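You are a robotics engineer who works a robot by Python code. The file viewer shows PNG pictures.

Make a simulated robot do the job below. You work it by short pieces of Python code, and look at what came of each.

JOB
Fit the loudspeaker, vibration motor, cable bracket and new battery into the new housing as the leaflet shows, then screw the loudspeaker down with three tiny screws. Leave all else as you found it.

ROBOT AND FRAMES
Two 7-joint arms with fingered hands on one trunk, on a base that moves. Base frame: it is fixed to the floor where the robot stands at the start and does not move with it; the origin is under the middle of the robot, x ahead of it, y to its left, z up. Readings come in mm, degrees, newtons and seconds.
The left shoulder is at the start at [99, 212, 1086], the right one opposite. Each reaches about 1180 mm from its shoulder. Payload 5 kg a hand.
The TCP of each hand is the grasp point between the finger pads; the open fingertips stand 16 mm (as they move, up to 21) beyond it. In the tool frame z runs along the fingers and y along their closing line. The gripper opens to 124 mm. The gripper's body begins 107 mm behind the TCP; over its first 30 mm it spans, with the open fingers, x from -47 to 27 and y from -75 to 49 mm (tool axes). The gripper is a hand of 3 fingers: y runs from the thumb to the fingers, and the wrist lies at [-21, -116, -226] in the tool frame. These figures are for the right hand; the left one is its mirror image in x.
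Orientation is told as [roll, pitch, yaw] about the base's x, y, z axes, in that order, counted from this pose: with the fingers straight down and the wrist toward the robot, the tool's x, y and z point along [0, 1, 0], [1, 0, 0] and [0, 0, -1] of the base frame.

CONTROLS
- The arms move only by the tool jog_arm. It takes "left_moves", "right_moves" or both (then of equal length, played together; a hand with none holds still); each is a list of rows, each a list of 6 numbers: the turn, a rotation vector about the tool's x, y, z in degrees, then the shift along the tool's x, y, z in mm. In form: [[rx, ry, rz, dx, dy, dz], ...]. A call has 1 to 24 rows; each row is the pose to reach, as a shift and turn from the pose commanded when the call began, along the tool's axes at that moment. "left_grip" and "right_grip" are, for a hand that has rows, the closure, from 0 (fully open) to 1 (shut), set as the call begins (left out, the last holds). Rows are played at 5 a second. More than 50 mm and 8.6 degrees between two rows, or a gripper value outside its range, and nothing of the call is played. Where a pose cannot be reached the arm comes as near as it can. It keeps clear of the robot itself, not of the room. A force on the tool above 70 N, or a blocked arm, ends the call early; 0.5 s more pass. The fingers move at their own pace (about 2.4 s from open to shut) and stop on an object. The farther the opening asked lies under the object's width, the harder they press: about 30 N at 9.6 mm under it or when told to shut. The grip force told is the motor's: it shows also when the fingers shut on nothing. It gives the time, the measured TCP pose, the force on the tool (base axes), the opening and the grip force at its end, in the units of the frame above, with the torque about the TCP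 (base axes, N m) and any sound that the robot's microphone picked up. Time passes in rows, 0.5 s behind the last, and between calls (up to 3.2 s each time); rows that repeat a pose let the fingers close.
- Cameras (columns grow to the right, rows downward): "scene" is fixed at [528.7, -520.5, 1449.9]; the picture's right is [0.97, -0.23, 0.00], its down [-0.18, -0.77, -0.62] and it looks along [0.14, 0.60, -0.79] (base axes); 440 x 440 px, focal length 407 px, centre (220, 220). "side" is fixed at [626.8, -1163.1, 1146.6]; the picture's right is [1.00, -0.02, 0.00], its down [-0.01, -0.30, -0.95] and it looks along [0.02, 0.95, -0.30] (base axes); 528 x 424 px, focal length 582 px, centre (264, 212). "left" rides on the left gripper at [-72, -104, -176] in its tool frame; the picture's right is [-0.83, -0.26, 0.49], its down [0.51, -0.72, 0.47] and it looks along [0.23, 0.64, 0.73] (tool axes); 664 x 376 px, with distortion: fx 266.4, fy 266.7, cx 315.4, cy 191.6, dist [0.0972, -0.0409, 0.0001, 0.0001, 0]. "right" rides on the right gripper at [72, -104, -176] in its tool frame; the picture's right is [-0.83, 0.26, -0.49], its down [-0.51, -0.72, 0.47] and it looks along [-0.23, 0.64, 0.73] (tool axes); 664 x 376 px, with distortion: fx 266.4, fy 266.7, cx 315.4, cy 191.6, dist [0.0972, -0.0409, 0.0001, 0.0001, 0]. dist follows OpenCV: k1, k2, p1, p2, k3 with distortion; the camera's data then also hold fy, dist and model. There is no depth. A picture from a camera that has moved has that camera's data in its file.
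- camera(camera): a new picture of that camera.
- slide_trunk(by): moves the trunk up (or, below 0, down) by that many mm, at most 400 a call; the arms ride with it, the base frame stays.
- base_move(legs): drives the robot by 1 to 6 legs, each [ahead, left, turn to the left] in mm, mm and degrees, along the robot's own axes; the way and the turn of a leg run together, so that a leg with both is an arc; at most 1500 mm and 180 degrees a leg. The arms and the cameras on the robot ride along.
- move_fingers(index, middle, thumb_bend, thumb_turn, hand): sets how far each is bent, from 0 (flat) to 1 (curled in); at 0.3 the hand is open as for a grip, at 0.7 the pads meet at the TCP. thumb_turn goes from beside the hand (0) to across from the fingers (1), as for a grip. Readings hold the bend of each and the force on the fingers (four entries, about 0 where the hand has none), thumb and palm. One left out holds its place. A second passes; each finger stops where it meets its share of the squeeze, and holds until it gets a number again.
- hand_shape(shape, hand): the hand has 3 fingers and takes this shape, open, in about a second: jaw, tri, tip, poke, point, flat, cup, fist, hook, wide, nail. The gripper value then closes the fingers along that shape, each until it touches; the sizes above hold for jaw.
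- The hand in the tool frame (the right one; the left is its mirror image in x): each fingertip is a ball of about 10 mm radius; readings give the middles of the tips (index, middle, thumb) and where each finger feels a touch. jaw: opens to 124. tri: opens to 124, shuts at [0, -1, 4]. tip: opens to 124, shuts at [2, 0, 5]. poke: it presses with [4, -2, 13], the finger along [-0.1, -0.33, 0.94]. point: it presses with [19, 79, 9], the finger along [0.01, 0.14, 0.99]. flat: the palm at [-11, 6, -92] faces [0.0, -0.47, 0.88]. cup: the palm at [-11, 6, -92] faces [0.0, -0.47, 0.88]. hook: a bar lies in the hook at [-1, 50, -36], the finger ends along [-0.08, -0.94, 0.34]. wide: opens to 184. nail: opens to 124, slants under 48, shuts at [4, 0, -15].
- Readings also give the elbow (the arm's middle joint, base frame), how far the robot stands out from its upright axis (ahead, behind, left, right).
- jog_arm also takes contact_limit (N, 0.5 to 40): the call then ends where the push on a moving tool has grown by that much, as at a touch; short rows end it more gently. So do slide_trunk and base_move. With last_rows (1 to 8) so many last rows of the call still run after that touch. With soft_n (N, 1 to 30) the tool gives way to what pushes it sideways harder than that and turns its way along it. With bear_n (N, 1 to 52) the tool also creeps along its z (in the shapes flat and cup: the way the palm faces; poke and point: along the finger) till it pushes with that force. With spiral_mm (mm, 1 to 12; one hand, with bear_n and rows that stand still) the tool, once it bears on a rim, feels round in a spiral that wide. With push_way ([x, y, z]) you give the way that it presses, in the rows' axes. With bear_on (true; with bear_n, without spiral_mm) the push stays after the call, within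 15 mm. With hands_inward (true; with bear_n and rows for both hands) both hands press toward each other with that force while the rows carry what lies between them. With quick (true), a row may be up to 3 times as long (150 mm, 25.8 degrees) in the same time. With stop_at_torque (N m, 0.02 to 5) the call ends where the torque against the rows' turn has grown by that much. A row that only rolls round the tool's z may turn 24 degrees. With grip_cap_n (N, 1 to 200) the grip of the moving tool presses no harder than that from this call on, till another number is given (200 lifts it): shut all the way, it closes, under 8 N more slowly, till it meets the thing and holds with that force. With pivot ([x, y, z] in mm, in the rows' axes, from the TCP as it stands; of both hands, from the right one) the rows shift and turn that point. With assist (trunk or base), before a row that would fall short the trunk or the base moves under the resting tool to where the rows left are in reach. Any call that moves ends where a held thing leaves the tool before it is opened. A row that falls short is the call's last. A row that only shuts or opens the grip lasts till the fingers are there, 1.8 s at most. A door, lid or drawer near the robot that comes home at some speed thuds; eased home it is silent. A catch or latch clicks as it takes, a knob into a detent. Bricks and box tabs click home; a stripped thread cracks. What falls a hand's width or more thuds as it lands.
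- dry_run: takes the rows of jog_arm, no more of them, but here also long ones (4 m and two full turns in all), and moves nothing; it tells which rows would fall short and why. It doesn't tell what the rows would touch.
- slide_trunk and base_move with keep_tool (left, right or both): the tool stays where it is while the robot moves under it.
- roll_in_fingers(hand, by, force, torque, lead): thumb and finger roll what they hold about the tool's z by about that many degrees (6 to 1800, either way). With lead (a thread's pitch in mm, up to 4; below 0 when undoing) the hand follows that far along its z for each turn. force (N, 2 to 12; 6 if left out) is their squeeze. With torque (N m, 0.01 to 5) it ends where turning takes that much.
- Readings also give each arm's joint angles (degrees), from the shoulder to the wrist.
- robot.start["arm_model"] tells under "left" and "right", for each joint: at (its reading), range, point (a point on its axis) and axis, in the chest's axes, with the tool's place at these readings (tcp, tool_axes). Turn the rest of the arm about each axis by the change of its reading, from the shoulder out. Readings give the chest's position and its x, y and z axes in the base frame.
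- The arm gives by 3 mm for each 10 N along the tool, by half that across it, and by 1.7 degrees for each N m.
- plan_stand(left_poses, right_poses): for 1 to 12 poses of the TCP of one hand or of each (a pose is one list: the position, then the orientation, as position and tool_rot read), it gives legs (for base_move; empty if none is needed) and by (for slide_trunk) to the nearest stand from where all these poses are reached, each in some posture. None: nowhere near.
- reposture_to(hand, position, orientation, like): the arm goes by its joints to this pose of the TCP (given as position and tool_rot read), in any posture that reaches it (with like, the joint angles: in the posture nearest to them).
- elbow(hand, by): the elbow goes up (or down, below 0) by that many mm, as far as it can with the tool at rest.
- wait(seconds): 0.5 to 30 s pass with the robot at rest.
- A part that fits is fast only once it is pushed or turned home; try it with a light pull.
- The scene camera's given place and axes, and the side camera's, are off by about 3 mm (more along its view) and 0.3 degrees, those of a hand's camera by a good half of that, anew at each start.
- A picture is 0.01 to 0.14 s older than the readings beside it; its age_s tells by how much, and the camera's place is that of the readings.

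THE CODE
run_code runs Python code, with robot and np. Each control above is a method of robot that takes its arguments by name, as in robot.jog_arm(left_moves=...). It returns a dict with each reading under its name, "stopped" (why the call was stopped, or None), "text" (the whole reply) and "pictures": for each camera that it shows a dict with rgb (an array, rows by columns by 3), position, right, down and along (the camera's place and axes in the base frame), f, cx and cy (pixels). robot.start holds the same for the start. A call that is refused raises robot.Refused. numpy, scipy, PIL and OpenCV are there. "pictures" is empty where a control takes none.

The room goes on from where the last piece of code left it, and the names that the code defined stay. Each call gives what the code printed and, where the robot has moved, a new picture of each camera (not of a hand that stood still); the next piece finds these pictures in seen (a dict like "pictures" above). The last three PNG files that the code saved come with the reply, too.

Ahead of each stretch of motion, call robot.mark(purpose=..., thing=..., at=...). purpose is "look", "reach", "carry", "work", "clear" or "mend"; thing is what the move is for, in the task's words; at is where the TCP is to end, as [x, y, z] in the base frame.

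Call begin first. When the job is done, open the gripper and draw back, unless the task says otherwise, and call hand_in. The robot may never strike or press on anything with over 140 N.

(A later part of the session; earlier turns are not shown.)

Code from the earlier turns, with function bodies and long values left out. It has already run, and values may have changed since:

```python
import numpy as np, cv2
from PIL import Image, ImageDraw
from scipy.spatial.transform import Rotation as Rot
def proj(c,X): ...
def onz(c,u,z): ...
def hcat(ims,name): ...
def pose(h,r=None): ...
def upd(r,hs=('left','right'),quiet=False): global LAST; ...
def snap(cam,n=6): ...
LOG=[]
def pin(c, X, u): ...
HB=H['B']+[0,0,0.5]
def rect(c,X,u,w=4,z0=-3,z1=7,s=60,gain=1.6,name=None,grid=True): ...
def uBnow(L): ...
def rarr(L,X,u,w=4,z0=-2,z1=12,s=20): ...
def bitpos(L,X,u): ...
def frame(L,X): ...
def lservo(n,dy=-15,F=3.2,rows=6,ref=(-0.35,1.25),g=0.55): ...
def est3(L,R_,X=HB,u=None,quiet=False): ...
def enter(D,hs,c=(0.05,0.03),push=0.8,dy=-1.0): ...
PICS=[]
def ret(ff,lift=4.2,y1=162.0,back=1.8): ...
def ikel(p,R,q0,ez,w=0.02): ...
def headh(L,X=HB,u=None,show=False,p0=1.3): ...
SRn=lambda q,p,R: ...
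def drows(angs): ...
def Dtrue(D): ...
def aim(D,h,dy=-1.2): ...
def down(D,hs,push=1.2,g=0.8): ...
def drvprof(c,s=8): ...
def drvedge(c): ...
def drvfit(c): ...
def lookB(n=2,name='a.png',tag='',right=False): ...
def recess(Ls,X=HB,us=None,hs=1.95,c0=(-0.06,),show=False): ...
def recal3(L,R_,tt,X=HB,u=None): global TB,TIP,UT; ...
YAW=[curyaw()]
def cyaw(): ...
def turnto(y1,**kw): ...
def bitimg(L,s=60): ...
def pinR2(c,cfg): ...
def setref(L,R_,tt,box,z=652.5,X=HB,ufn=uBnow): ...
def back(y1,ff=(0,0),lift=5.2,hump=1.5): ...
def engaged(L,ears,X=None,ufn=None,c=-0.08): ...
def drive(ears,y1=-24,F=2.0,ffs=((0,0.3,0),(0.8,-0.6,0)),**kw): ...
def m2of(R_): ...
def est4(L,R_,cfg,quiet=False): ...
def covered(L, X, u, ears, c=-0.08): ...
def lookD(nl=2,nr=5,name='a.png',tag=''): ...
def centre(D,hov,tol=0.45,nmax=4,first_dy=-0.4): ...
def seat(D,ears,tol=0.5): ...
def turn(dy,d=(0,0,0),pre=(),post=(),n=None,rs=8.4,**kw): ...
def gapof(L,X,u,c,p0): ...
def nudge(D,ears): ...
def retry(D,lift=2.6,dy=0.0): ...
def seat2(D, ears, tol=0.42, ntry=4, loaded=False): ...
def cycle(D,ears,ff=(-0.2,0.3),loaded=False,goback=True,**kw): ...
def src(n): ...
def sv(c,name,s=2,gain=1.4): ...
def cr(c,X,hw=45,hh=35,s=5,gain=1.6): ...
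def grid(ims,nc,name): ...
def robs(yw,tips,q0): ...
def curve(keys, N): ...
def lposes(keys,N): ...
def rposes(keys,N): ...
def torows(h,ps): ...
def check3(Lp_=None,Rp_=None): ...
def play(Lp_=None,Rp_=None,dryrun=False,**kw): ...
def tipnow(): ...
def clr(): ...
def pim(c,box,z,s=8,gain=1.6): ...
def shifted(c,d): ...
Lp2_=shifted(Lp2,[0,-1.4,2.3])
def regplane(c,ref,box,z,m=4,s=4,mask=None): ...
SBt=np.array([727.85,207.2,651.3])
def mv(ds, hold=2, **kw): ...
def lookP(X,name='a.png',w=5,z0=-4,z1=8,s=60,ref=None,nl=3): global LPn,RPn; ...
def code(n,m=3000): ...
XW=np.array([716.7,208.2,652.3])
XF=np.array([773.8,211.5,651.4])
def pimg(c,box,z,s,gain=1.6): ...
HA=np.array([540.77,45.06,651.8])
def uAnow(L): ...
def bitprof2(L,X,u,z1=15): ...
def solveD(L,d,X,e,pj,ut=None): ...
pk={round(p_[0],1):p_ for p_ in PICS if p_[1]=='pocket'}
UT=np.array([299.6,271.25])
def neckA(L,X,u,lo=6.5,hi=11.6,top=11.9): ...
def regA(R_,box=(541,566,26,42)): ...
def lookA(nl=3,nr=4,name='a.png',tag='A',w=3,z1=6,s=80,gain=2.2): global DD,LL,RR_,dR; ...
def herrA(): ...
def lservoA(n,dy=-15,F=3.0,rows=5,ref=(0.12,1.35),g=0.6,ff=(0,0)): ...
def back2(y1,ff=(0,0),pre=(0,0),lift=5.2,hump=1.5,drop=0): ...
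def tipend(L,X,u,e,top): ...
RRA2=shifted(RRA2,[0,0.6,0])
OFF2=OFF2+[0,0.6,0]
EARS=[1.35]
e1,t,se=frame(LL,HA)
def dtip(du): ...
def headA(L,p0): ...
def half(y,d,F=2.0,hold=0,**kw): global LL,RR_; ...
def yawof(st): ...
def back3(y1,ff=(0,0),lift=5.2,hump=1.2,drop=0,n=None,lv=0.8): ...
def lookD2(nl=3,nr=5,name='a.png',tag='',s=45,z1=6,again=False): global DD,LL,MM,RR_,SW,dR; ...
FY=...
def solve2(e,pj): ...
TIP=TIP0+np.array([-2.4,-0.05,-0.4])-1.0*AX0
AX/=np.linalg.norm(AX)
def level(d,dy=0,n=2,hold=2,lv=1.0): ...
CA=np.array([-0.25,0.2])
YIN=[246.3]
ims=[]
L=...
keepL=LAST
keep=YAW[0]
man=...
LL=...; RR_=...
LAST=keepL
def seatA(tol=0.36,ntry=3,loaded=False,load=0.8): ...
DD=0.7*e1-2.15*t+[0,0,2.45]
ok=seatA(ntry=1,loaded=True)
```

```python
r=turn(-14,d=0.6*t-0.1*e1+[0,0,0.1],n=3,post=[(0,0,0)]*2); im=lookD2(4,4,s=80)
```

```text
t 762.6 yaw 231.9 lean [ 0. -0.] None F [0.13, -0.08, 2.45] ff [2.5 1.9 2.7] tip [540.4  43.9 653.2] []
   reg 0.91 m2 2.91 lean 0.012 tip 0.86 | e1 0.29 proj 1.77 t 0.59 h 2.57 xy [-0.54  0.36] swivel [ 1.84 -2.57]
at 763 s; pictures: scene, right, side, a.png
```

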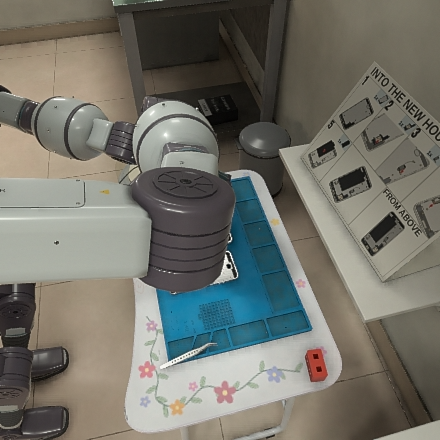

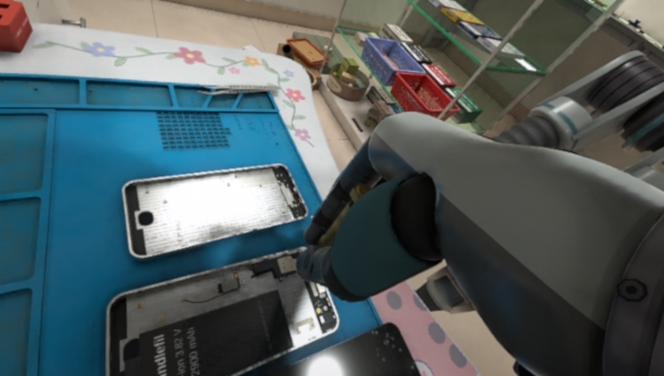

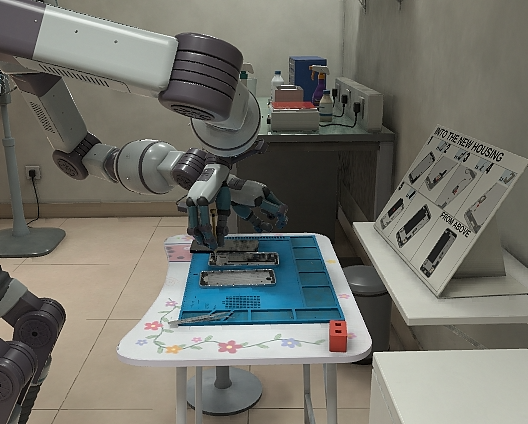

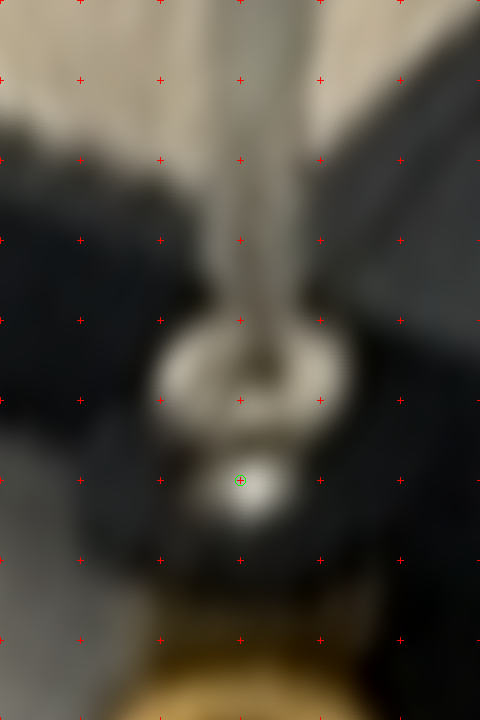

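```python
ims=[]
for k in range(4):
    y0=cyaw(); d=np.r_[FY(y0-15)-FY(y0),0]+(-0.25*e1+[0,0,0.35] if k==0 else 0)
    r=turn(-15,d=d,n=3,post=[(0,0,0)]*2); ims.append(lookD2(4,3,s=55,name=None)); pj=neckA(LL,HA,uAnow(LL))[1]
    if pj<1.35 or abs(DD@e1-0.12)>0.45: break
hcat(ims,'a.png')
```

```text
t 763.7 yaw 216.8 lean [-0.   -0.01] None F [-0.24, 0.17, 2.79] ff [2.5 1.8 2.7] tip [540.7  44.4 653.7] []
   reg 0.82 m2 3.15 lean 0.015 tip 0.91 | e1 0.25 proj 1.72 t 0.74 h 2.62 xy [-0.59  0.51] swivel [ 2.13 -2.73]
t 764.8 yaw 201.7 lean [-0.   -0.01] None F [-0.21, 0.5, 2.05] ff [2.4 2.  2.7] tip [541.1  44.8 654. ] []
   reg 0.79 m2 3.03 lean 0.007 tip 0.90 | e1 0.19 proj 1.62 t 1.13 h 2.77 xy [-0.74  0.88] swivel [ 1.98 -3.08]
t 766.1 yaw 186.9 lean [-0. -0.] None F [-0.51, 0.43, 2.02] ff [2.5 1.8 2.7] tip [541.9  45.9 653.7] []
   reg 0.71 m2 2.34 lean -0.003 tip 0.91 | e1 0.08 proj 1.72 t 1.49 h 3.15 xy [-0.83  1.24] swivel [ 1.15 -3.67]
t 767.3 yaw 171.6 lean [-0.  0.] None F [-0.35, 0.11, 2.4] ff [2.5 1.8 2.7] tip [539.8  46.6 653.9] []
   reg 0.65 m2 2.25 lean -0.002 tip 0.91 | e1 0.11 proj 1.67 t 2.46 h 3.76 xy [-1.34  2.06] swivel [ 1.05 -4.05]
at 767 s; pictures: scene, right, side, a.png
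```

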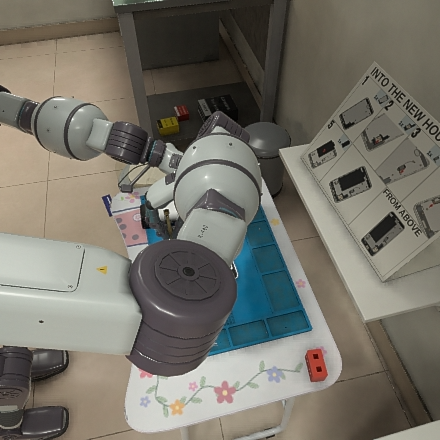

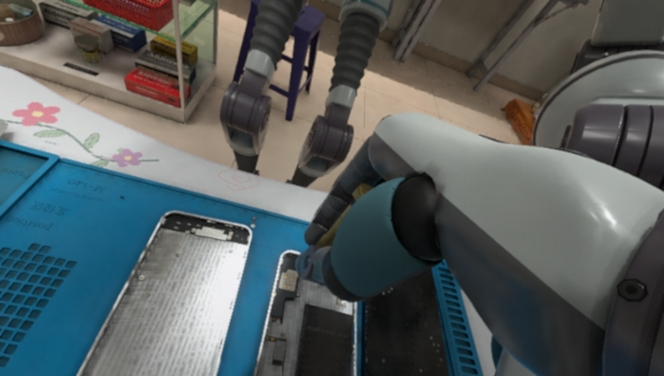

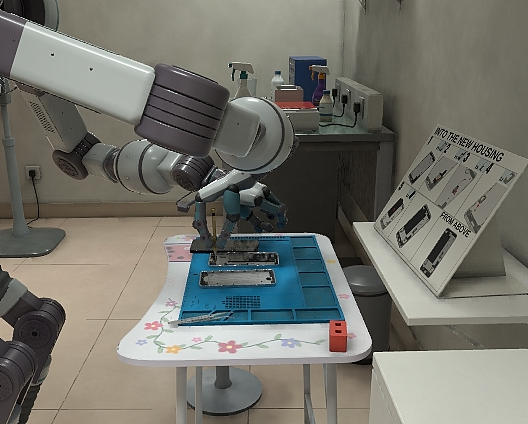

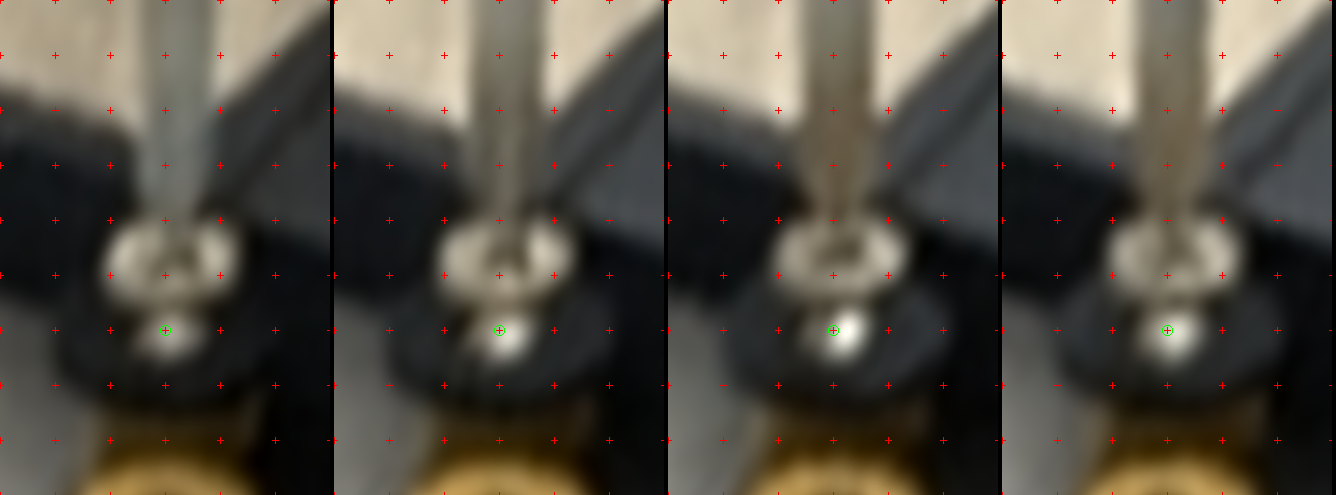

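```python
def stroke(y1,d=(0,0),F=2.5,hold=0,rs=8.4,**kw):
    global LL,RR_
    p,R0_=pose('right'); y0=cyaw(); dy=y1-y0; n=max(int(np.ceil(abs(dy)/rs)),1); rows=[]; up=-AX
    for k in list(range(1,n+1))+[n]*hold:
        s_=np.r_[FY(y0+dy*k/n)-FY(y0)+np.array(d[:2])*k/n,0]; rows.append([float(x) for x in np.r_[up*dy*k/n,R0_.T@s_]])
    r=robot.jog_arm(right_moves=rows,pivot=[float(x) for x in TIP],bear_n=F,push_way=[float(x) for x in AX],**kw); upd(r,('right',),quiet=True); YAW[0]=y1
    p,R=pose('right'); LL=snap('left',4); RR_=snap('right',2); u=uAnow(LL); e,pj,ln=neckA(LL,HA,u); hd=headA(LL,EARS[0]); PICS.append((LAST['t'],'stroke',LL,RR_,None,None))
    print('t',r['t'],'yaw %.1f'%cyaw(),r['stopped'],'F',r.get('right_mean force') or r['right_wrist_force'],'ff',np.array(r['right_finger forces'])[[0,1,4]],'tip',tipnow().round(1),[l for l in r['text'].split('\n') if 'sound' in l or 'heard' in l or 'short' in l])
    print('    head',hd,'bit e1 %.2f proj %.2f lean %.3f (hand %.3f) m2 %.2f'%(e,pj,ln,-(R@AX)@e1,m2of(RR_)),r['right_ft_torque'],r['right_fingertips'][:2])
    ok=abs(e-0.1-1.5*ln)<0.35 and -0.7<pj-hd[0]<0.6 and not r['stopped']; return ok,rect(LL,HA,u,w=3,z0=-3,z1=5,s=60,gain=2.0),hd
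print(headA(LL,1.3))
ok,im1,hd=stroke(86,d=(0.2,-0.4)); ims=[im1]
if ok: ok,im2,hd=stroke(-24,hold=1); ims.append(im2)
hcat(ims,'a.png'); print(ok)
```

```text
[ 1.32 -2.96  4.28]
t 770.1 yaw 86.2 None F [-0.1, 0.2, 0.4] ff [2.5 1.7 2.6] tip [542.7  48.7 653.2] []
    head [ 1.41 -2.95  4.37] bit e1 1.29 proj 1.12 lean -0.047 (hand -0.010) m2 2.45 [-0.05, -0.02, 0.0] [[2.9, 13.5, 4.8], [-16.6, 5.3, 0.9]]
False
at 770 s; pictures: scene, right, side, a.png
```

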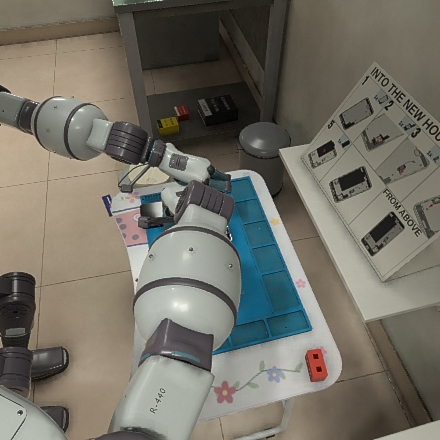

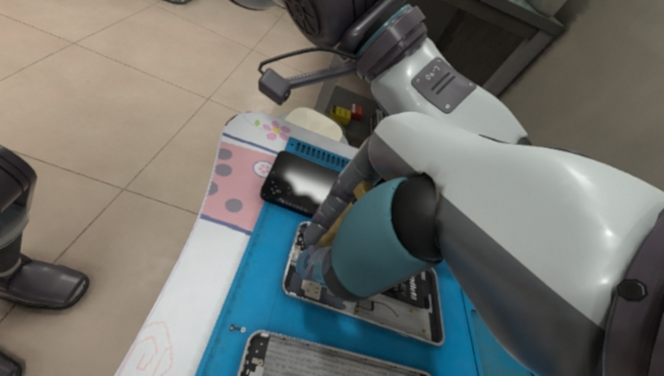

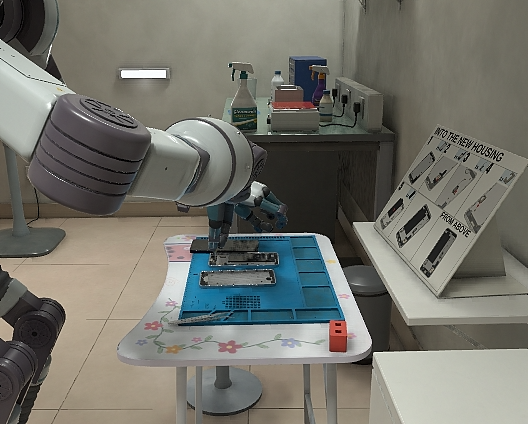

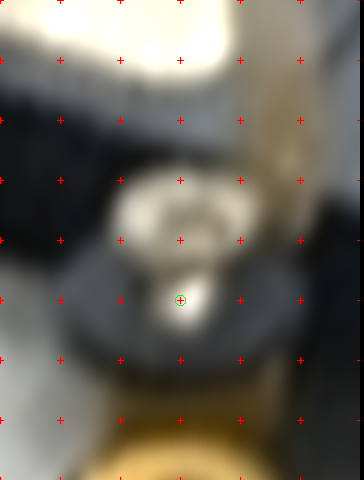

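```python
Lq2=snap('left',12)
sel=[736.5,737.4,738.1,751.9,755.5,757.6,759.7,760.4,761.5,762.6,763.7,764.8,766.1,767.3]
ims=[]
for k in sel:
    p_=[p_ for p_ in PICS if abs(p_[0]-k)<0.06][-1]; L=p_[2]; u=uAnow(L); e,pj,ln=neckA(L,HA,u); y=yawof(p_[3]['st'])%360
    I,a,b=rarr(L,HA,u,w=3,z0=1,z1=7,s=70); j=np.argmin(abs(a-e)); I=I[:,max(j-90,0):j+90]; im=Image.fromarray((255*np.clip(I/110,0,1)**0.7).astype(np.uint8)); ImageDraw.Draw(im).text((3,3),'%.1f y%.0f'%(k,y),fill='red'); ims.append(im)
grid(ims,7,'a.png')
ims=[]
for k in (664.0,669.3,674.5,677.0,689.3,703.4,704.7):
    p_=pk[k]; L=p_[2]; X_={664.0:SBt+[0,0.35,2.5],669.3:XW+[4.3,0,1.5],674.5:XW+[3.8,0,1.1],677.0:XW+[7,-0.6,-2],689.3:XW+[5.9,0.25,0.6],703.4:XF+[-0.7,0.75,1.5],704.7:XF+[-2,-4.2,-1.2]}[k]
    ims.append(rect(dict(Lp2_,rgb=L['rgb']),X_,proj(Lp2_,X_)+[-0.5,-2.5],w=2,z0=-1,z1=6,s=48,gain=2.2,grid=False))
hcat(ims,'b.png')
ims=[rect(L,HA,uAnow(L),w=2,z0=0,z1=3,s=85,gain=1.9,grid=False) for L in [[p_ for p_ in PICS if abs(p_[0]-k)<0.06][-1][2] for k in (749.8,751.9,755.5,756.2,757.6,759.7,760.4)]+[Lq2]]; grid(ims,4,'c.png')
```

```text
at 770 s; pictures: a.png, b.png, c.png
```

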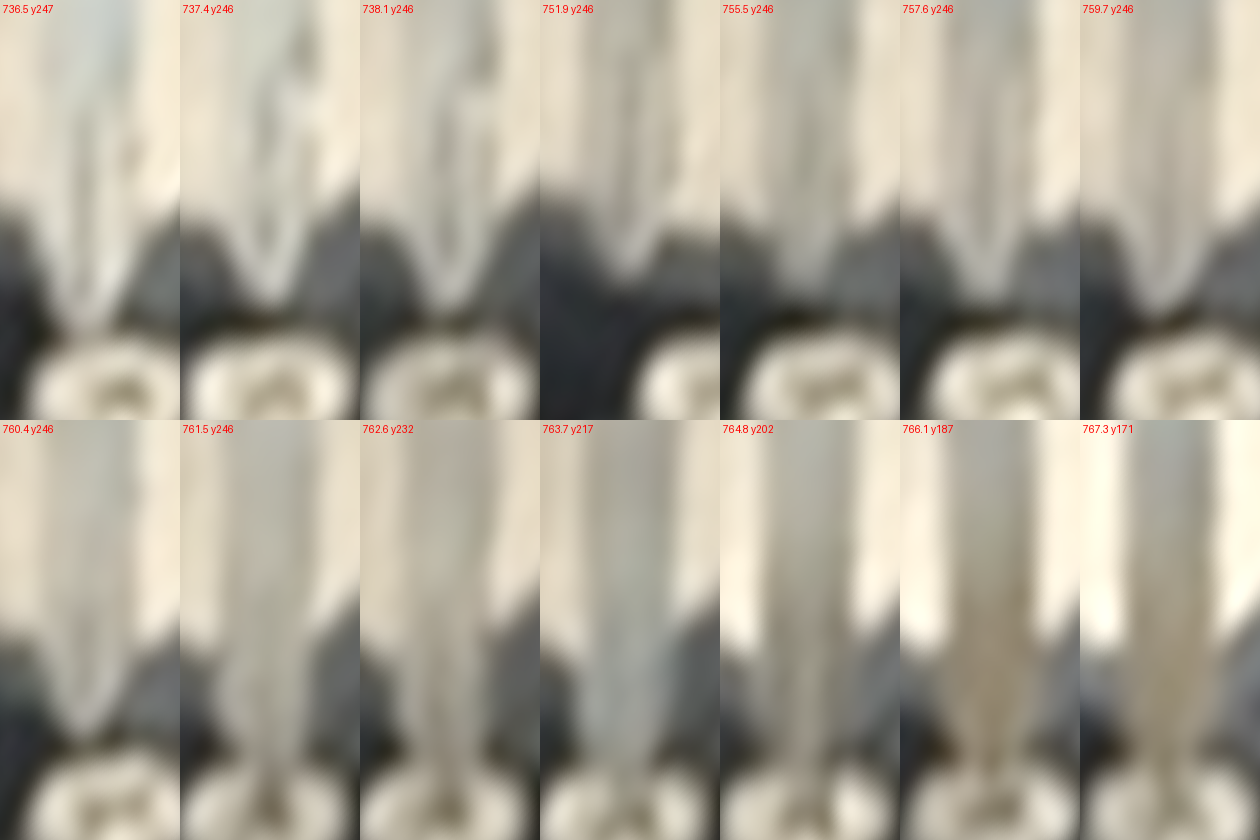

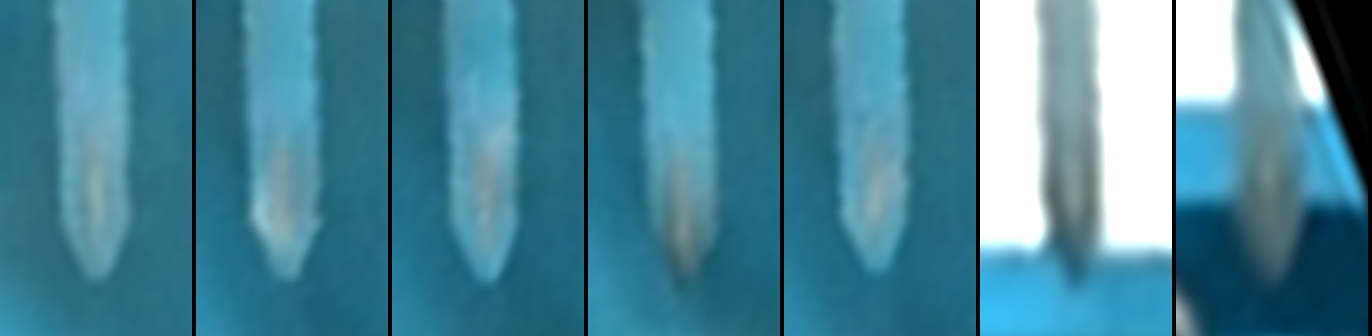

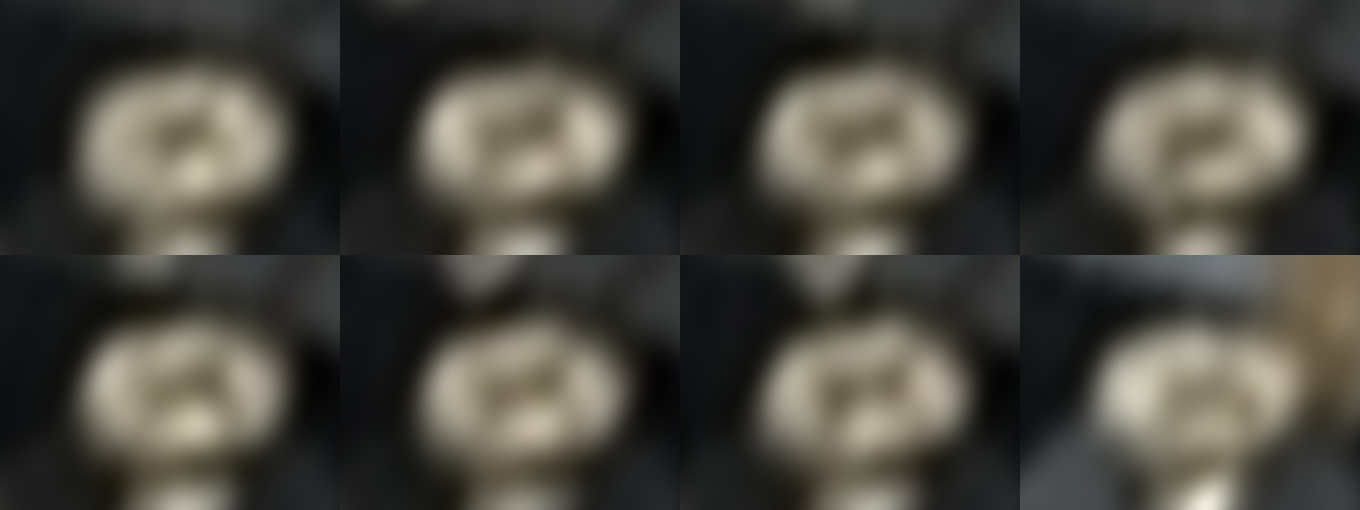

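```python
for r in LOG:
    if r['t']>713 and 'right_joint angles' in r: print(r['t'],round(yawof(r)%360),r['right_joint angles'],r['right_elbow'],r['chest position'])
ims=[]
for k in (718.7,723.4,736.5,738.1,740.8,744.9,746.1,751.9,757.6,767.3):
    p_=[p_ for p_ in PICS if abs(p_[0]-k)<0.06][-1]; I=np.asarray(p_[3]['rgb'],float)[170:255,305:385]; im=Image.fromarray((255*np.clip(I/np.percentile(I,97),0,1)**0.7).astype(np.uint8)).resize((280,298),Image.BICUBIC); ImageDraw.Draw(im).text((3,3),str(k),fill='red'); ims.append(im)
grid(ims,5,'a.png')
```

```text
714.4 165 [104.8, 18.8, -101.1, 89.0, 113.6, -85.3, -95.5] [524.3, -332.1, 1054.6] [64.7, -1.1, 1199.1]
715.3 165 [104.5, 18.7, -101.1, 88.8, 113.3, -85.2, -95.5] [527.1, -330.8, 1053.8] [64.8, -0.8, 1199.1]
716.4 164 [104.4, 18.8, -101.0, 88.8, 113.3, -84.9, -95.2] [526.9, -332.3, 1051.0] [64.8, -0.8, 1199.1]
717.5 164 [104.3, 18.7, -101.0, 88.7, 113.2, -84.9, -95.3] [526.9, -332.3, 1051.0] [64.7, -0.8, 1199.1]
718.7 164 [104.3, 18.7, -101.0, 88.7, 113.2, -84.9, -95.3] [526.9, -332.3, 1051.0] [64.6, -0.8, 1199.1]
720.4 149 [103.3, 22.7, -99.9, 91.3, 113.8, -76.8, -84.6] [514.2, -364.2, 1048.4] [63.6, 0.4, 1201.3]
722.0 134 [102.3, 26.9, -99.0, 94.8, 112.8, -68.0, -73.3] [499.4, -396.5, 1047.5] [63.5, 0.1, 1201.8]
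723.4 118 [102.3, 31.1, -99.7, 99.3, 110.0, -57.2, -59.8] [483.7, -429.1, 1054.5] [63.5, -0.1, 1200.9]
725.0 102 [102.9, 35.1, -101.5, 104.5, 104.0, -46.3, -43.3] [471.6, -458.1, 1054.9] [64.7, 1.0, 1200.0]
726.8 86 [104.4, 37.9, -104.6, 109.9, 90.6, -36.5, -19.7] [460.4, -476.4, 1067.2] [63.2, 0.3, 1198.8]
728.7 68 [101.9, 40.5, -104.0, 115.5, 64.1, -33.9, 15.8] [445.2, -496.9, 1057.3] [64.4, -0.2, 1201.7]
731.5 336 [68.0, 25.5, -77.0, 123.8, 2.8, -106.0, 102.9] [361.2, -386.8, 838.0] [64.5, -0.4, 1201.7]
736.5 247 [111.6, 5.7, -113.4, 97.7, 88.8, -104.9, -148.0] [552.5, -225.7, 1100.9] [64.3, 0.1, 1200.3]
737.4 246 [111.5, 5.9, -113.5, 97.7, 88.7, -104.8, -147.9] [552.4, -226.6, 1101.5] [64.6, -0.1, 1200.3]
738.1 246 [111.4, 6.1, -113.5, 97.5, 88.8, -104.8, -147.7] [551.7, -227.7, 1100.3] [64.7, -0.2, 1200.3]
739.2 246 [111.2, 6.0, -113.6, 97.3, 88.6, -104.7, -147.8] [550.4, -230.5, 1095.7] [64.6, -0.2, 1200.3]
740.8 246 [111.2, 6.1, -113.6, 97.4, 88.5, -104.7, -147.8] [550.4, -229.7, 1098.1] [64.5, -0.2, 1200.3]
744.9 111 [94.1, 33.1, -89.4, 99.8, 103.8, -61.4, -51.8] [458.4, -438.8, 1000.6] [64.7, 0.0, 1200.3]
746.1 111 [94.1, 32.8, -89.2, 99.4, 104.0, -61.6, -52.0] [457.5, -440.4, 1000.0] [64.6, -0.2, 1200.3]
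749.8 246 [110.3, 6.4, -112.6, 98.0, 87.5, -105.9, -147.7] [551.8, -233.2, 1092.0] [63.0, -0.9, 1202.8]
750.9 250 [110.9, 5.3, -114.4, 99.3, 84.4, -106.3, -147.7] [550.6, -221.9, 1093.9] [62.8, -0.7, 1202.8]
751.9 246 [110.2, 5.3, -113.2, 97.7, 86.3, -106.6, -145.5] [552.4, -223.4, 1089.1] [62.7, -0.7, 1202.8]
752.6 246 [110.1, 5.5, -113.3, 97.8, 86.1, -106.5, -145.5] [550.2, -224.4, 1089.2] [62.8, -0.8, 1202.8]
753.5 246 [110.1, 5.6, -113.2, 97.8, 86.3, -106.6, -145.2] [549.1, -227.1, 1091.3] [62.8, -0.8, 1202.8]
754.6 246 [110.0, 5.6, -113.2, 97.6, 86.2, -106.5, -145.3] [549.7, -228.2, 1091.4] [62.5, -0.8, 1202.8]
755.5 246 [110.0, 5.4, -113.0, 97.6, 86.4, -106.7, -145.1] [549.2, -221.6, 1089.6] [62.8, -0.8, 1202.8]
756.2 246 [110.1, 5.4, -113.1, 97.9, 86.2, -106.8, -145.4] [551.2, -222.6, 1092.1] [62.8, -0.8, 1202.8]
756.9 246 [110.1, 5.4, -113.1, 98.0, 86.2, -106.8, -145.3] [551.2, -222.6, 1092.1] [62.8, -0.8, 1202.8]
757.6 246 [110.0, 5.3, -112.9, 97.6, 86.4, -106.8, -145.0] [550.3, -220.7, 1089.3] [62.8, -0.8, 1202.8]
758.3 246 [109.9, 5.4, -113.0, 97.7, 86.3, -106.8, -145.0] [549.3, -221.3, 1087.2] [62.8, -0.8, 1202.8]
759.0 246 [110.0, 5.4, -113.1, 97.9, 86.2, -106.8, -145.3] [551.9, -223.3, 1089.7] [62.8, -0.8, 1202.8]
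759.7 246 [110.0, 5.3, -113.0, 97.8, 86.2, -106.8, -145.3] [549.9, -223.4, 1088.5] [62.8, -0.7, 1202.8]
760.4 246 [109.9, 5.3, -112.9, 97.6, 86.4, -106.9, -145.0] [548.1, -220.6, 1089.5] [62.8, -0.8, 1202.8]
761.5 246 [109.8, 5.4, -113.0, 97.5, 86.2, -106.7, -145.2] [547.3, -224.1, 1087.6] [62.6, -0.8, 1202.8]
762.6 232 [108.3, 6.2, -110.2, 93.5, 92.3, -106.5, -136.2] [547.2, -230.2, 1077.7] [63.4, 0.1, 1200.5]
763.7 217 [106.5, 7.6, -107.2, 89.7, 97.9, -105.0, -126.7] [543.8, -241.0, 1063.3] [63.2, 0.1, 1201.0]
764.8 202 [104.6, 9.7, -103.8, 87.1, 102.2, -102.8, -116.8] [536.1, -256.5, 1045.3] [63.2, 0.1, 1201.0]
766.1 187 [103.3, 12.4, -101.2, 85.9, 106.3, -98.5, -107.3] [531.1, -280.5, 1044.2] [63.3, 0.0, 1200.6]
767.3 171 [102.0, 15.7, -98.8, 86.3, 109.1, -92.6, -97.3] [525.3, -307.1, 1032.6] [63.5, -0.4, 1200.3]
770.1 86 [93.3, 38.1, -90.9, 107.4, 89.7, -47.0, -22.3] [433.3, -477.7, 1005.2] [63.7, -0.5, 1200.3]
at 770 s; pictures: a.png
```

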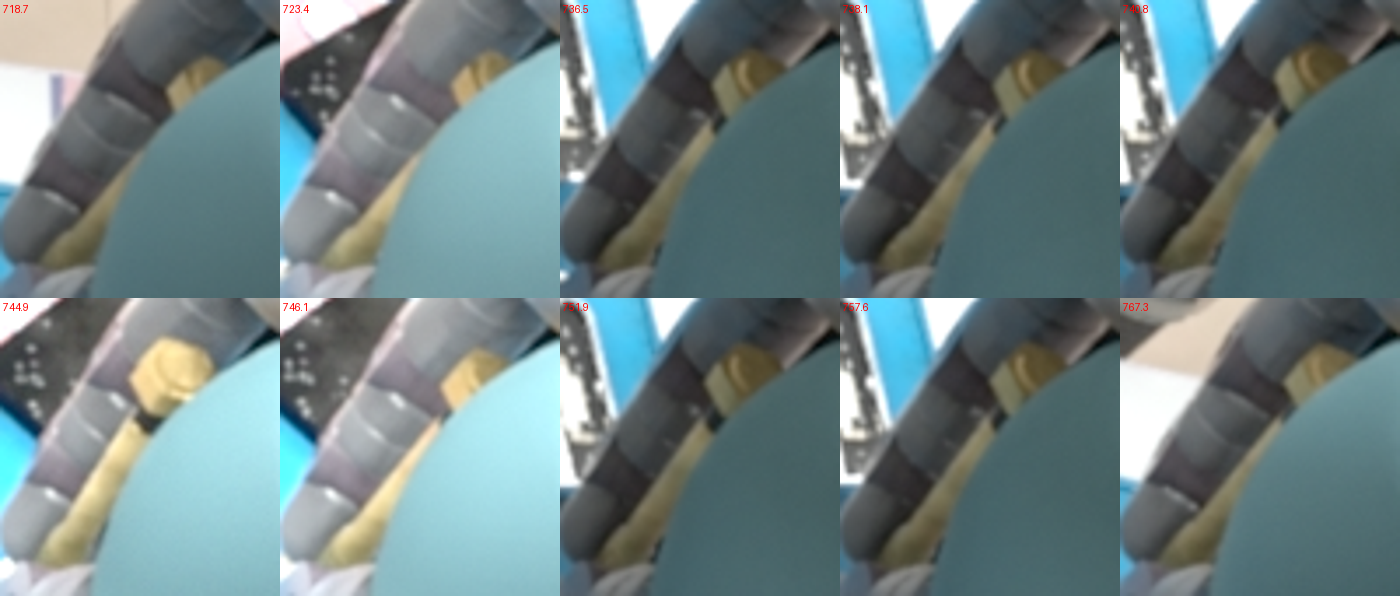

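```python
CA=0.13*e1[:2]+0.12*t[:2]; HOP=np.array([0,1.3,1.5])
def back4(y1,ff=(0,0),lift=5.2,end=3.2,lv=0.8,n=None):
    p,R0_=pose('right'); y0=cyaw(); tot=y1-y0; n=n or int(min(19,max(abs(tot)/11,3))); ff=np.array([ff[0],ff[1],0.]); z=np.array([0,0,1.])
    a=R0_@AX; E=np.cross(a,[0,0,-1.])*lv; fy=lambda y:np.r_[FY(y)-FY(y0),0]; last=fy(y1)+ff+end*z
    seq=[(0,0,0.55*lift*z),(0,0,lift*z)]+[(tot*k/n,k/n,fy(y0+tot*k/n)+(lift+(end+HOP[2]+0.5-lift)*k/n+1.0*np.sin(np.pi*k/n)**0.5)*z+(ff+HOP*[1,1,0])*k/n) for k in range(1,n+1)]+[(tot,1,last+0.6*HOP),(tot,1,last),(tot,1,last)]
    rows=[]
    for an,f,d in seq:
        Q=R0_.T@Rot.from_rotvec([0,0,np.radians(an)]).as_matrix()@Rot.from_rotvec(E*f).as_matrix()@R0_; rv=Rot.from_matrix(Q).as_rotvec(degrees=True)
        if an>90 and rv@(R0_.T@z)<0: rv=rv*(1-360/np.linalg.norm(rv))
        rows.append([float(x) for x in np.r_[rv,R0_.T@np.nan_to_num(d)]])
    r=robot.jog_arm(right_moves=rows,pivot=[float(x) for x in TIP],quick=True); upd(r,('right',),quiet=True); YAW[0]=y1
    p,R=pose('right'); print('BACK t',r['t'],'yaw %.1f'%cyaw(),'lean',(R@AX)[:2].round(3),r['stopped'],'ff',np.array(r['right_finger forces'])[[0,1,4]],'tip',(p+R@TIP).round(1),'elbow',r['right_elbow'],[l for l in r['text'].split('\n') if 'short' in l or 'sound' in l]); return r
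def hop(d):
    d=np.array(d,float); return mv([d+HOP+[0,0,max(-d[2],0)*0.5],d+0.5*HOP,d],hold=2)
print(np.sin(np.pi*19/19)**0.5)
r=back4(246.4,ff=(0.6,1.3),lift=5.3,end=4.2); im=lookD2(6,5,s=70); print(recess([LL],HA,[uAnow(LL)],hs=1.75,c0=(0.13,)),headA(LL,1.3))
```

```text
1.1066376096750703e-08
BACK t 773.9 yaw 246.7 lean [0.   0.01] None ff [2.5 1.8 2.5] tip [542.   46.2 657.3] elbow [550.6, -222.9, 1093.3] []
   reg 0.94 m2 2.57 lean 0.099 tip 0.14 | e1 -2.66 proj 3.97 t 0.83 h 5.42 xy [1.87 2.06] swivel [ 1.43 -0.79]
(np.float64(40.4), 0.26) [ 1.38 -2.96  4.34]
at 774 s; pictures: scene, right, side, a.png
```

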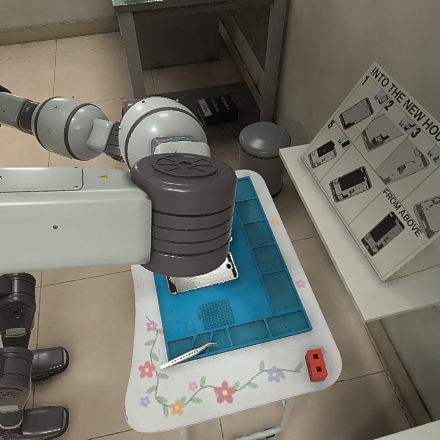

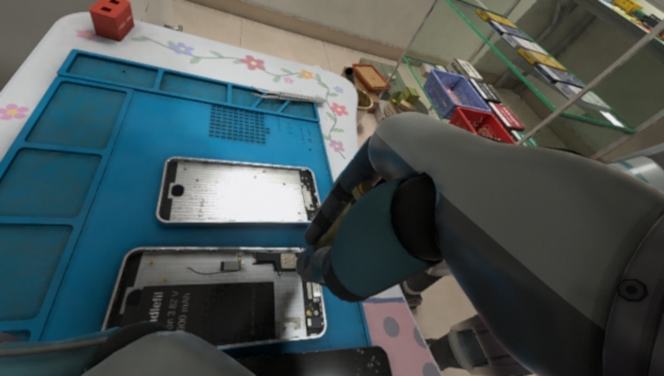

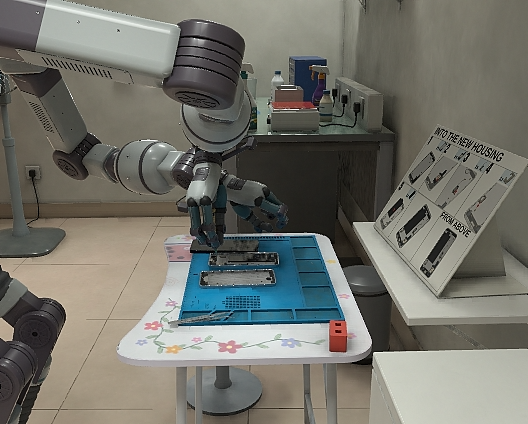

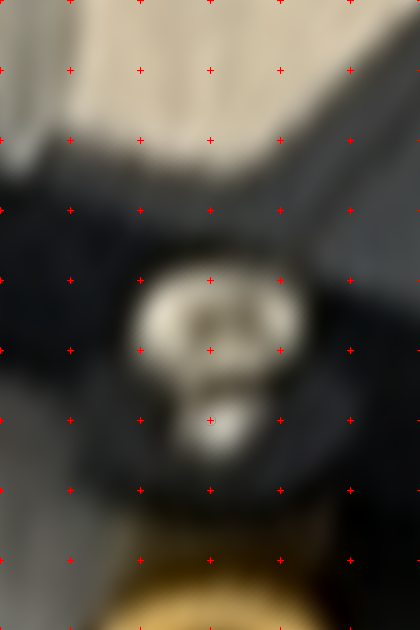

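```python
d=np.r_[CA-DD[:2],4.1-DD[2]]; print(d); r=hop(d); im=lookD2(6,6,s=70)
```

```text
[-2.05 -2.03 -1.32]
t 775.0 None F [-0.16, 0.03, -0.21] ff [2.5 1.8 2.5] tip [539.8  44.7 655.9] []
   reg 0.92 m2 2.63 lean 0.060 tip 0.23 | e1 -0.28 proj 3.27 t 0.10 h 4.06 xy [0.19 0.23] swivel [ 1.5  -0.98]
at 775 s; pictures: scene, side, a.png
```

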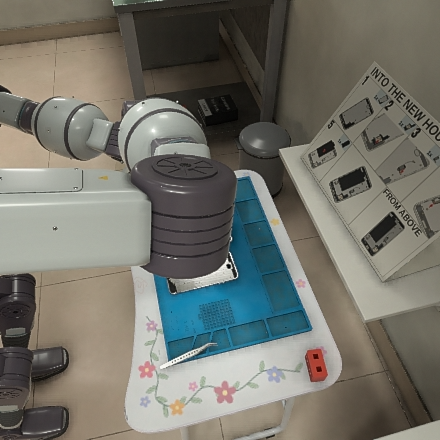

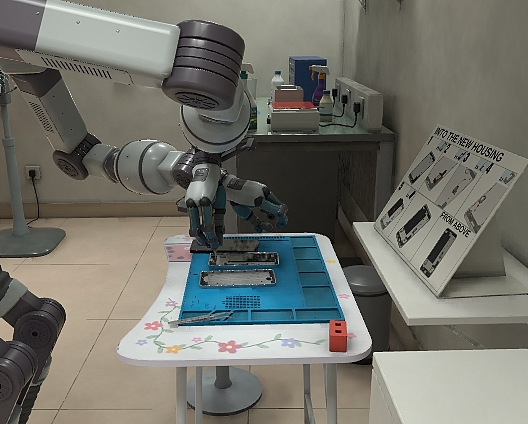

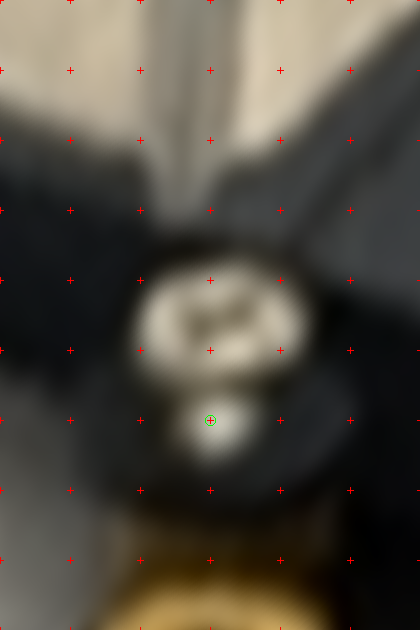

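```python
c_=0.5*e1
r=mv([c_+[0,0,-0.9],c_+[0,0,-2.2],c_+[0,0,-3.4]],hold=3); im=lookD2(6,5,s=80)
```

```text
t 776.3 None F [-0.05, -0.09, 2.68] ff [2.3 1.9 2.7] tip [538.3  43.5 652.5] []
   reg 0.93 m2 2.24 lean 0.069 tip 0.84 | e1 0.57 proj 1.62 t -0.48 h 1.64 xy [-0.24 -0.7 ] swivel [ 1.03 -1.05]
at 776 s; pictures: scene, side, a.png
```

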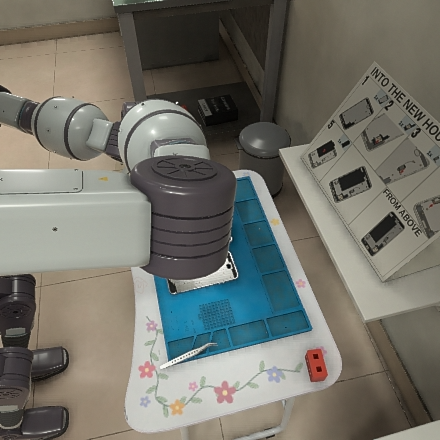

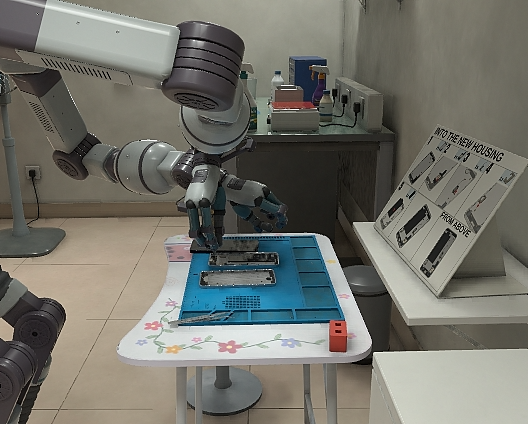

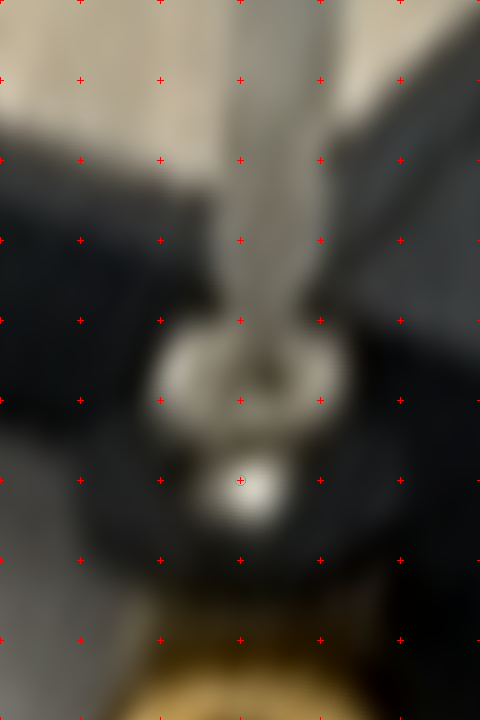

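```python
def pics(k): return [p_ for p_ in PICS if abs(p_[0]-k)<0.06][-1]
sets={'first':(736.5,737.4,738.1),'second':(749.8,750.9,751.9,752.6,753.5,754.6,755.5,756.2,756.9,757.6,758.3,759.0,759.7,760.4),'third':(773.9,775.0)}
def superres(ks_,s=60):
    acc=0; wt=0; a=(np.arange(4*s)+.5)/s-2; A,B=np.meshgrid(a,-a)
    for k in ks_:
        L=pics(k)[2]; c=pin(L,HA,uAnow(L)); e1_,t_,se_=frame(L,HA); C=HA+0.13*e1_+0.12*t_+[0,0,1.85]; uc=proj(c,C); J=np.array([proj(c,C+e1_)-uc,proj(c,C-t_)-uc]).T; Ji=np.linalg.inv(J)
        g=np.asarray(L['rgb'],float).mean(2); xs,ys=np.meshgrid(np.arange(int(uc[0])-9,int(uc[0])+10),np.arange(int(uc[1])-9,int(uc[1])+10)); px=np.c_[xs.ravel(),ys.ravel()]; w=(px-uc)@Ji.T; v=g[px[:,1],px[:,0]]; v=v/np.percentile(v[np.hypot(*w.T)<1],80)
        U=uc+np.stack([A,B],-1)@J.T
        for (x,y),val in zip(px,v):
            K=np.exp(-((U[...,0]-x)**2+(U[...,1]-y)**2)/(2*0.33**2)); acc=acc+K*val; wt=wt+K
    return Image.fromarray((255*np.clip((acc/wt-0.45)/0.65,0,1)).astype(np.uint8)).convert('RGB').resize((400,400))
for n,ks_ in sets.items():
    print(n,[recess([pics(k)[2]],HA,[uAnow(pics(k)[2])],hs=1.75,c0=(0.13,)) for k in ks_])
hcat([superres(v) for v in sets.values()],'a.png')
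```

```text
first [(np.float64(38.4), 0.18), (np.float64(34.9), 0.28), (np.float64(38.4), 0.23)]
second [(np.float64(27.4), 0.23), (np.float64(42.4), 0.24), (np.float64(36.5), 0.26), (np.float64(35.8), 0.23), (np.float64(35.7), 0.13), (np.float64(39.5), 0.27), (np.float64(33.9), 0.13), (np.float64(38.2), 0.26), (np.float64(40.3), 0.26), (np.float64(38.4), 0.11), (np.float64(42.8), 0.22), (np.float64(42.4), 0.26), (np.float64(39.3), 0.09), (np.float64(41.0), 0.16)]
third [(np.float64(40.4), 0.26), (np.float64(40.6), 0.08)]
at 776 s; pictures: a.png
```

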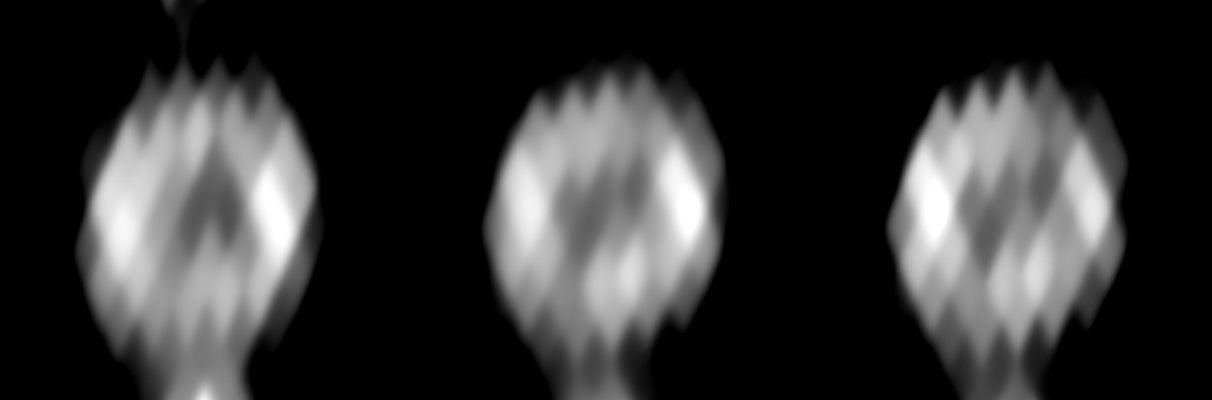

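```python
ims=[]
for i,p_ in enumerate(PICS):
    if p_[0]<660 and p_[1]=='entered':
        pr=PICS[i-1]; e1b,tb,_=frame(p_[2],HB); f=lambda D:np.round([D@e1b,D@tb,D[2]],2)
        print(p_[0],round(yawof(p_[3]['st'])%360,1),'hover',f(pr[4]),'entered',f(p_[4]),p_[5],'next',PICS[i+1][1])
        im=rect(p_[2],HB,uBnow(p_[2]),w=2,z0=-1,z1=5,s=55,gain=1.9); ImageDraw.Draw(im).text((3,3),str(p_[0]),fill='yellow'); ims.append(im)
for k in (718.7,731.5,761.5,776.3):
    L=pics(k)[2]; im=rect(L,HA,uAnow(L),w=2,z0=-1,z1=5,s=55,gain=1.9); ImageDraw.Draw(im).text((3,3),str(k),fill='yellow'); ims.append(im)
grid(ims,6,'a.png')
```

```text
521.1 160.8 hover [-0.14 -0.35  3.55] entered [ 0.07 -0.05 -0.37] [-0.36, 0.04, -0.26] next 
527.3 157.0 hover [ 0.28 -1.96  2.25] entered [ 0.36 -2.09  1.07] [-0.08, 0.32, 2.05] next swept
534.8 117.3 hover [0.1  0.21 3.77] entered [-0.08  0.16  1.6 ] [-0.17, 0.15, 1.69] next end
549.2 245.7 hover [-0.42 -0.2   3.73] entered [-0.06 -0.07  1.13] [-0.03, 0.06, 2.45] next half
566.4 244.8 hover [-0.41 -0.33  2.78] entered [-0.01  0.4   1.52] [-0.25, -0.15, 1.47] next stroke
582.7 245.6 hover [-0.31  0.15  2.08] entered [-0.71  0.27  0.82] [0.13, 0.01, 1.15] next eased
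589.5 245.1 hover [-0.15 -0.01  2.45] entered [-0.1   0.1   0.76] [0.08, 0.51, 1.3] next stroke
605.7 245.9 hover [-0.2   0.15  3.48] entered [-0.1  -0.08  0.64] [-0.14, -0.17, 2.37] next stroke
620.4 246.6 hover [ 0.2  -0.31  3.34] entered [-0.46 -0.08  1.06] [-0.25, 0.26, 1.6] next nudged
624.9 245.4 hover [-0.48 -0.34  3.56] entered [-1.14 -0.76  0.04] [0.0, 0.19, 1.55] next 
626.9 245.7 hover [0.23 0.26 2.76] entered [-0.05  0.26  0.69] [-0.07, 0.12, 1.49] next stroke
641.8 246.3 hover [-0.15  0.02  2.96] entered [-0.03  0.46  0.65] [0.1, 0.09, 0.87] next stroke
at 776 s; pictures: a.png
```

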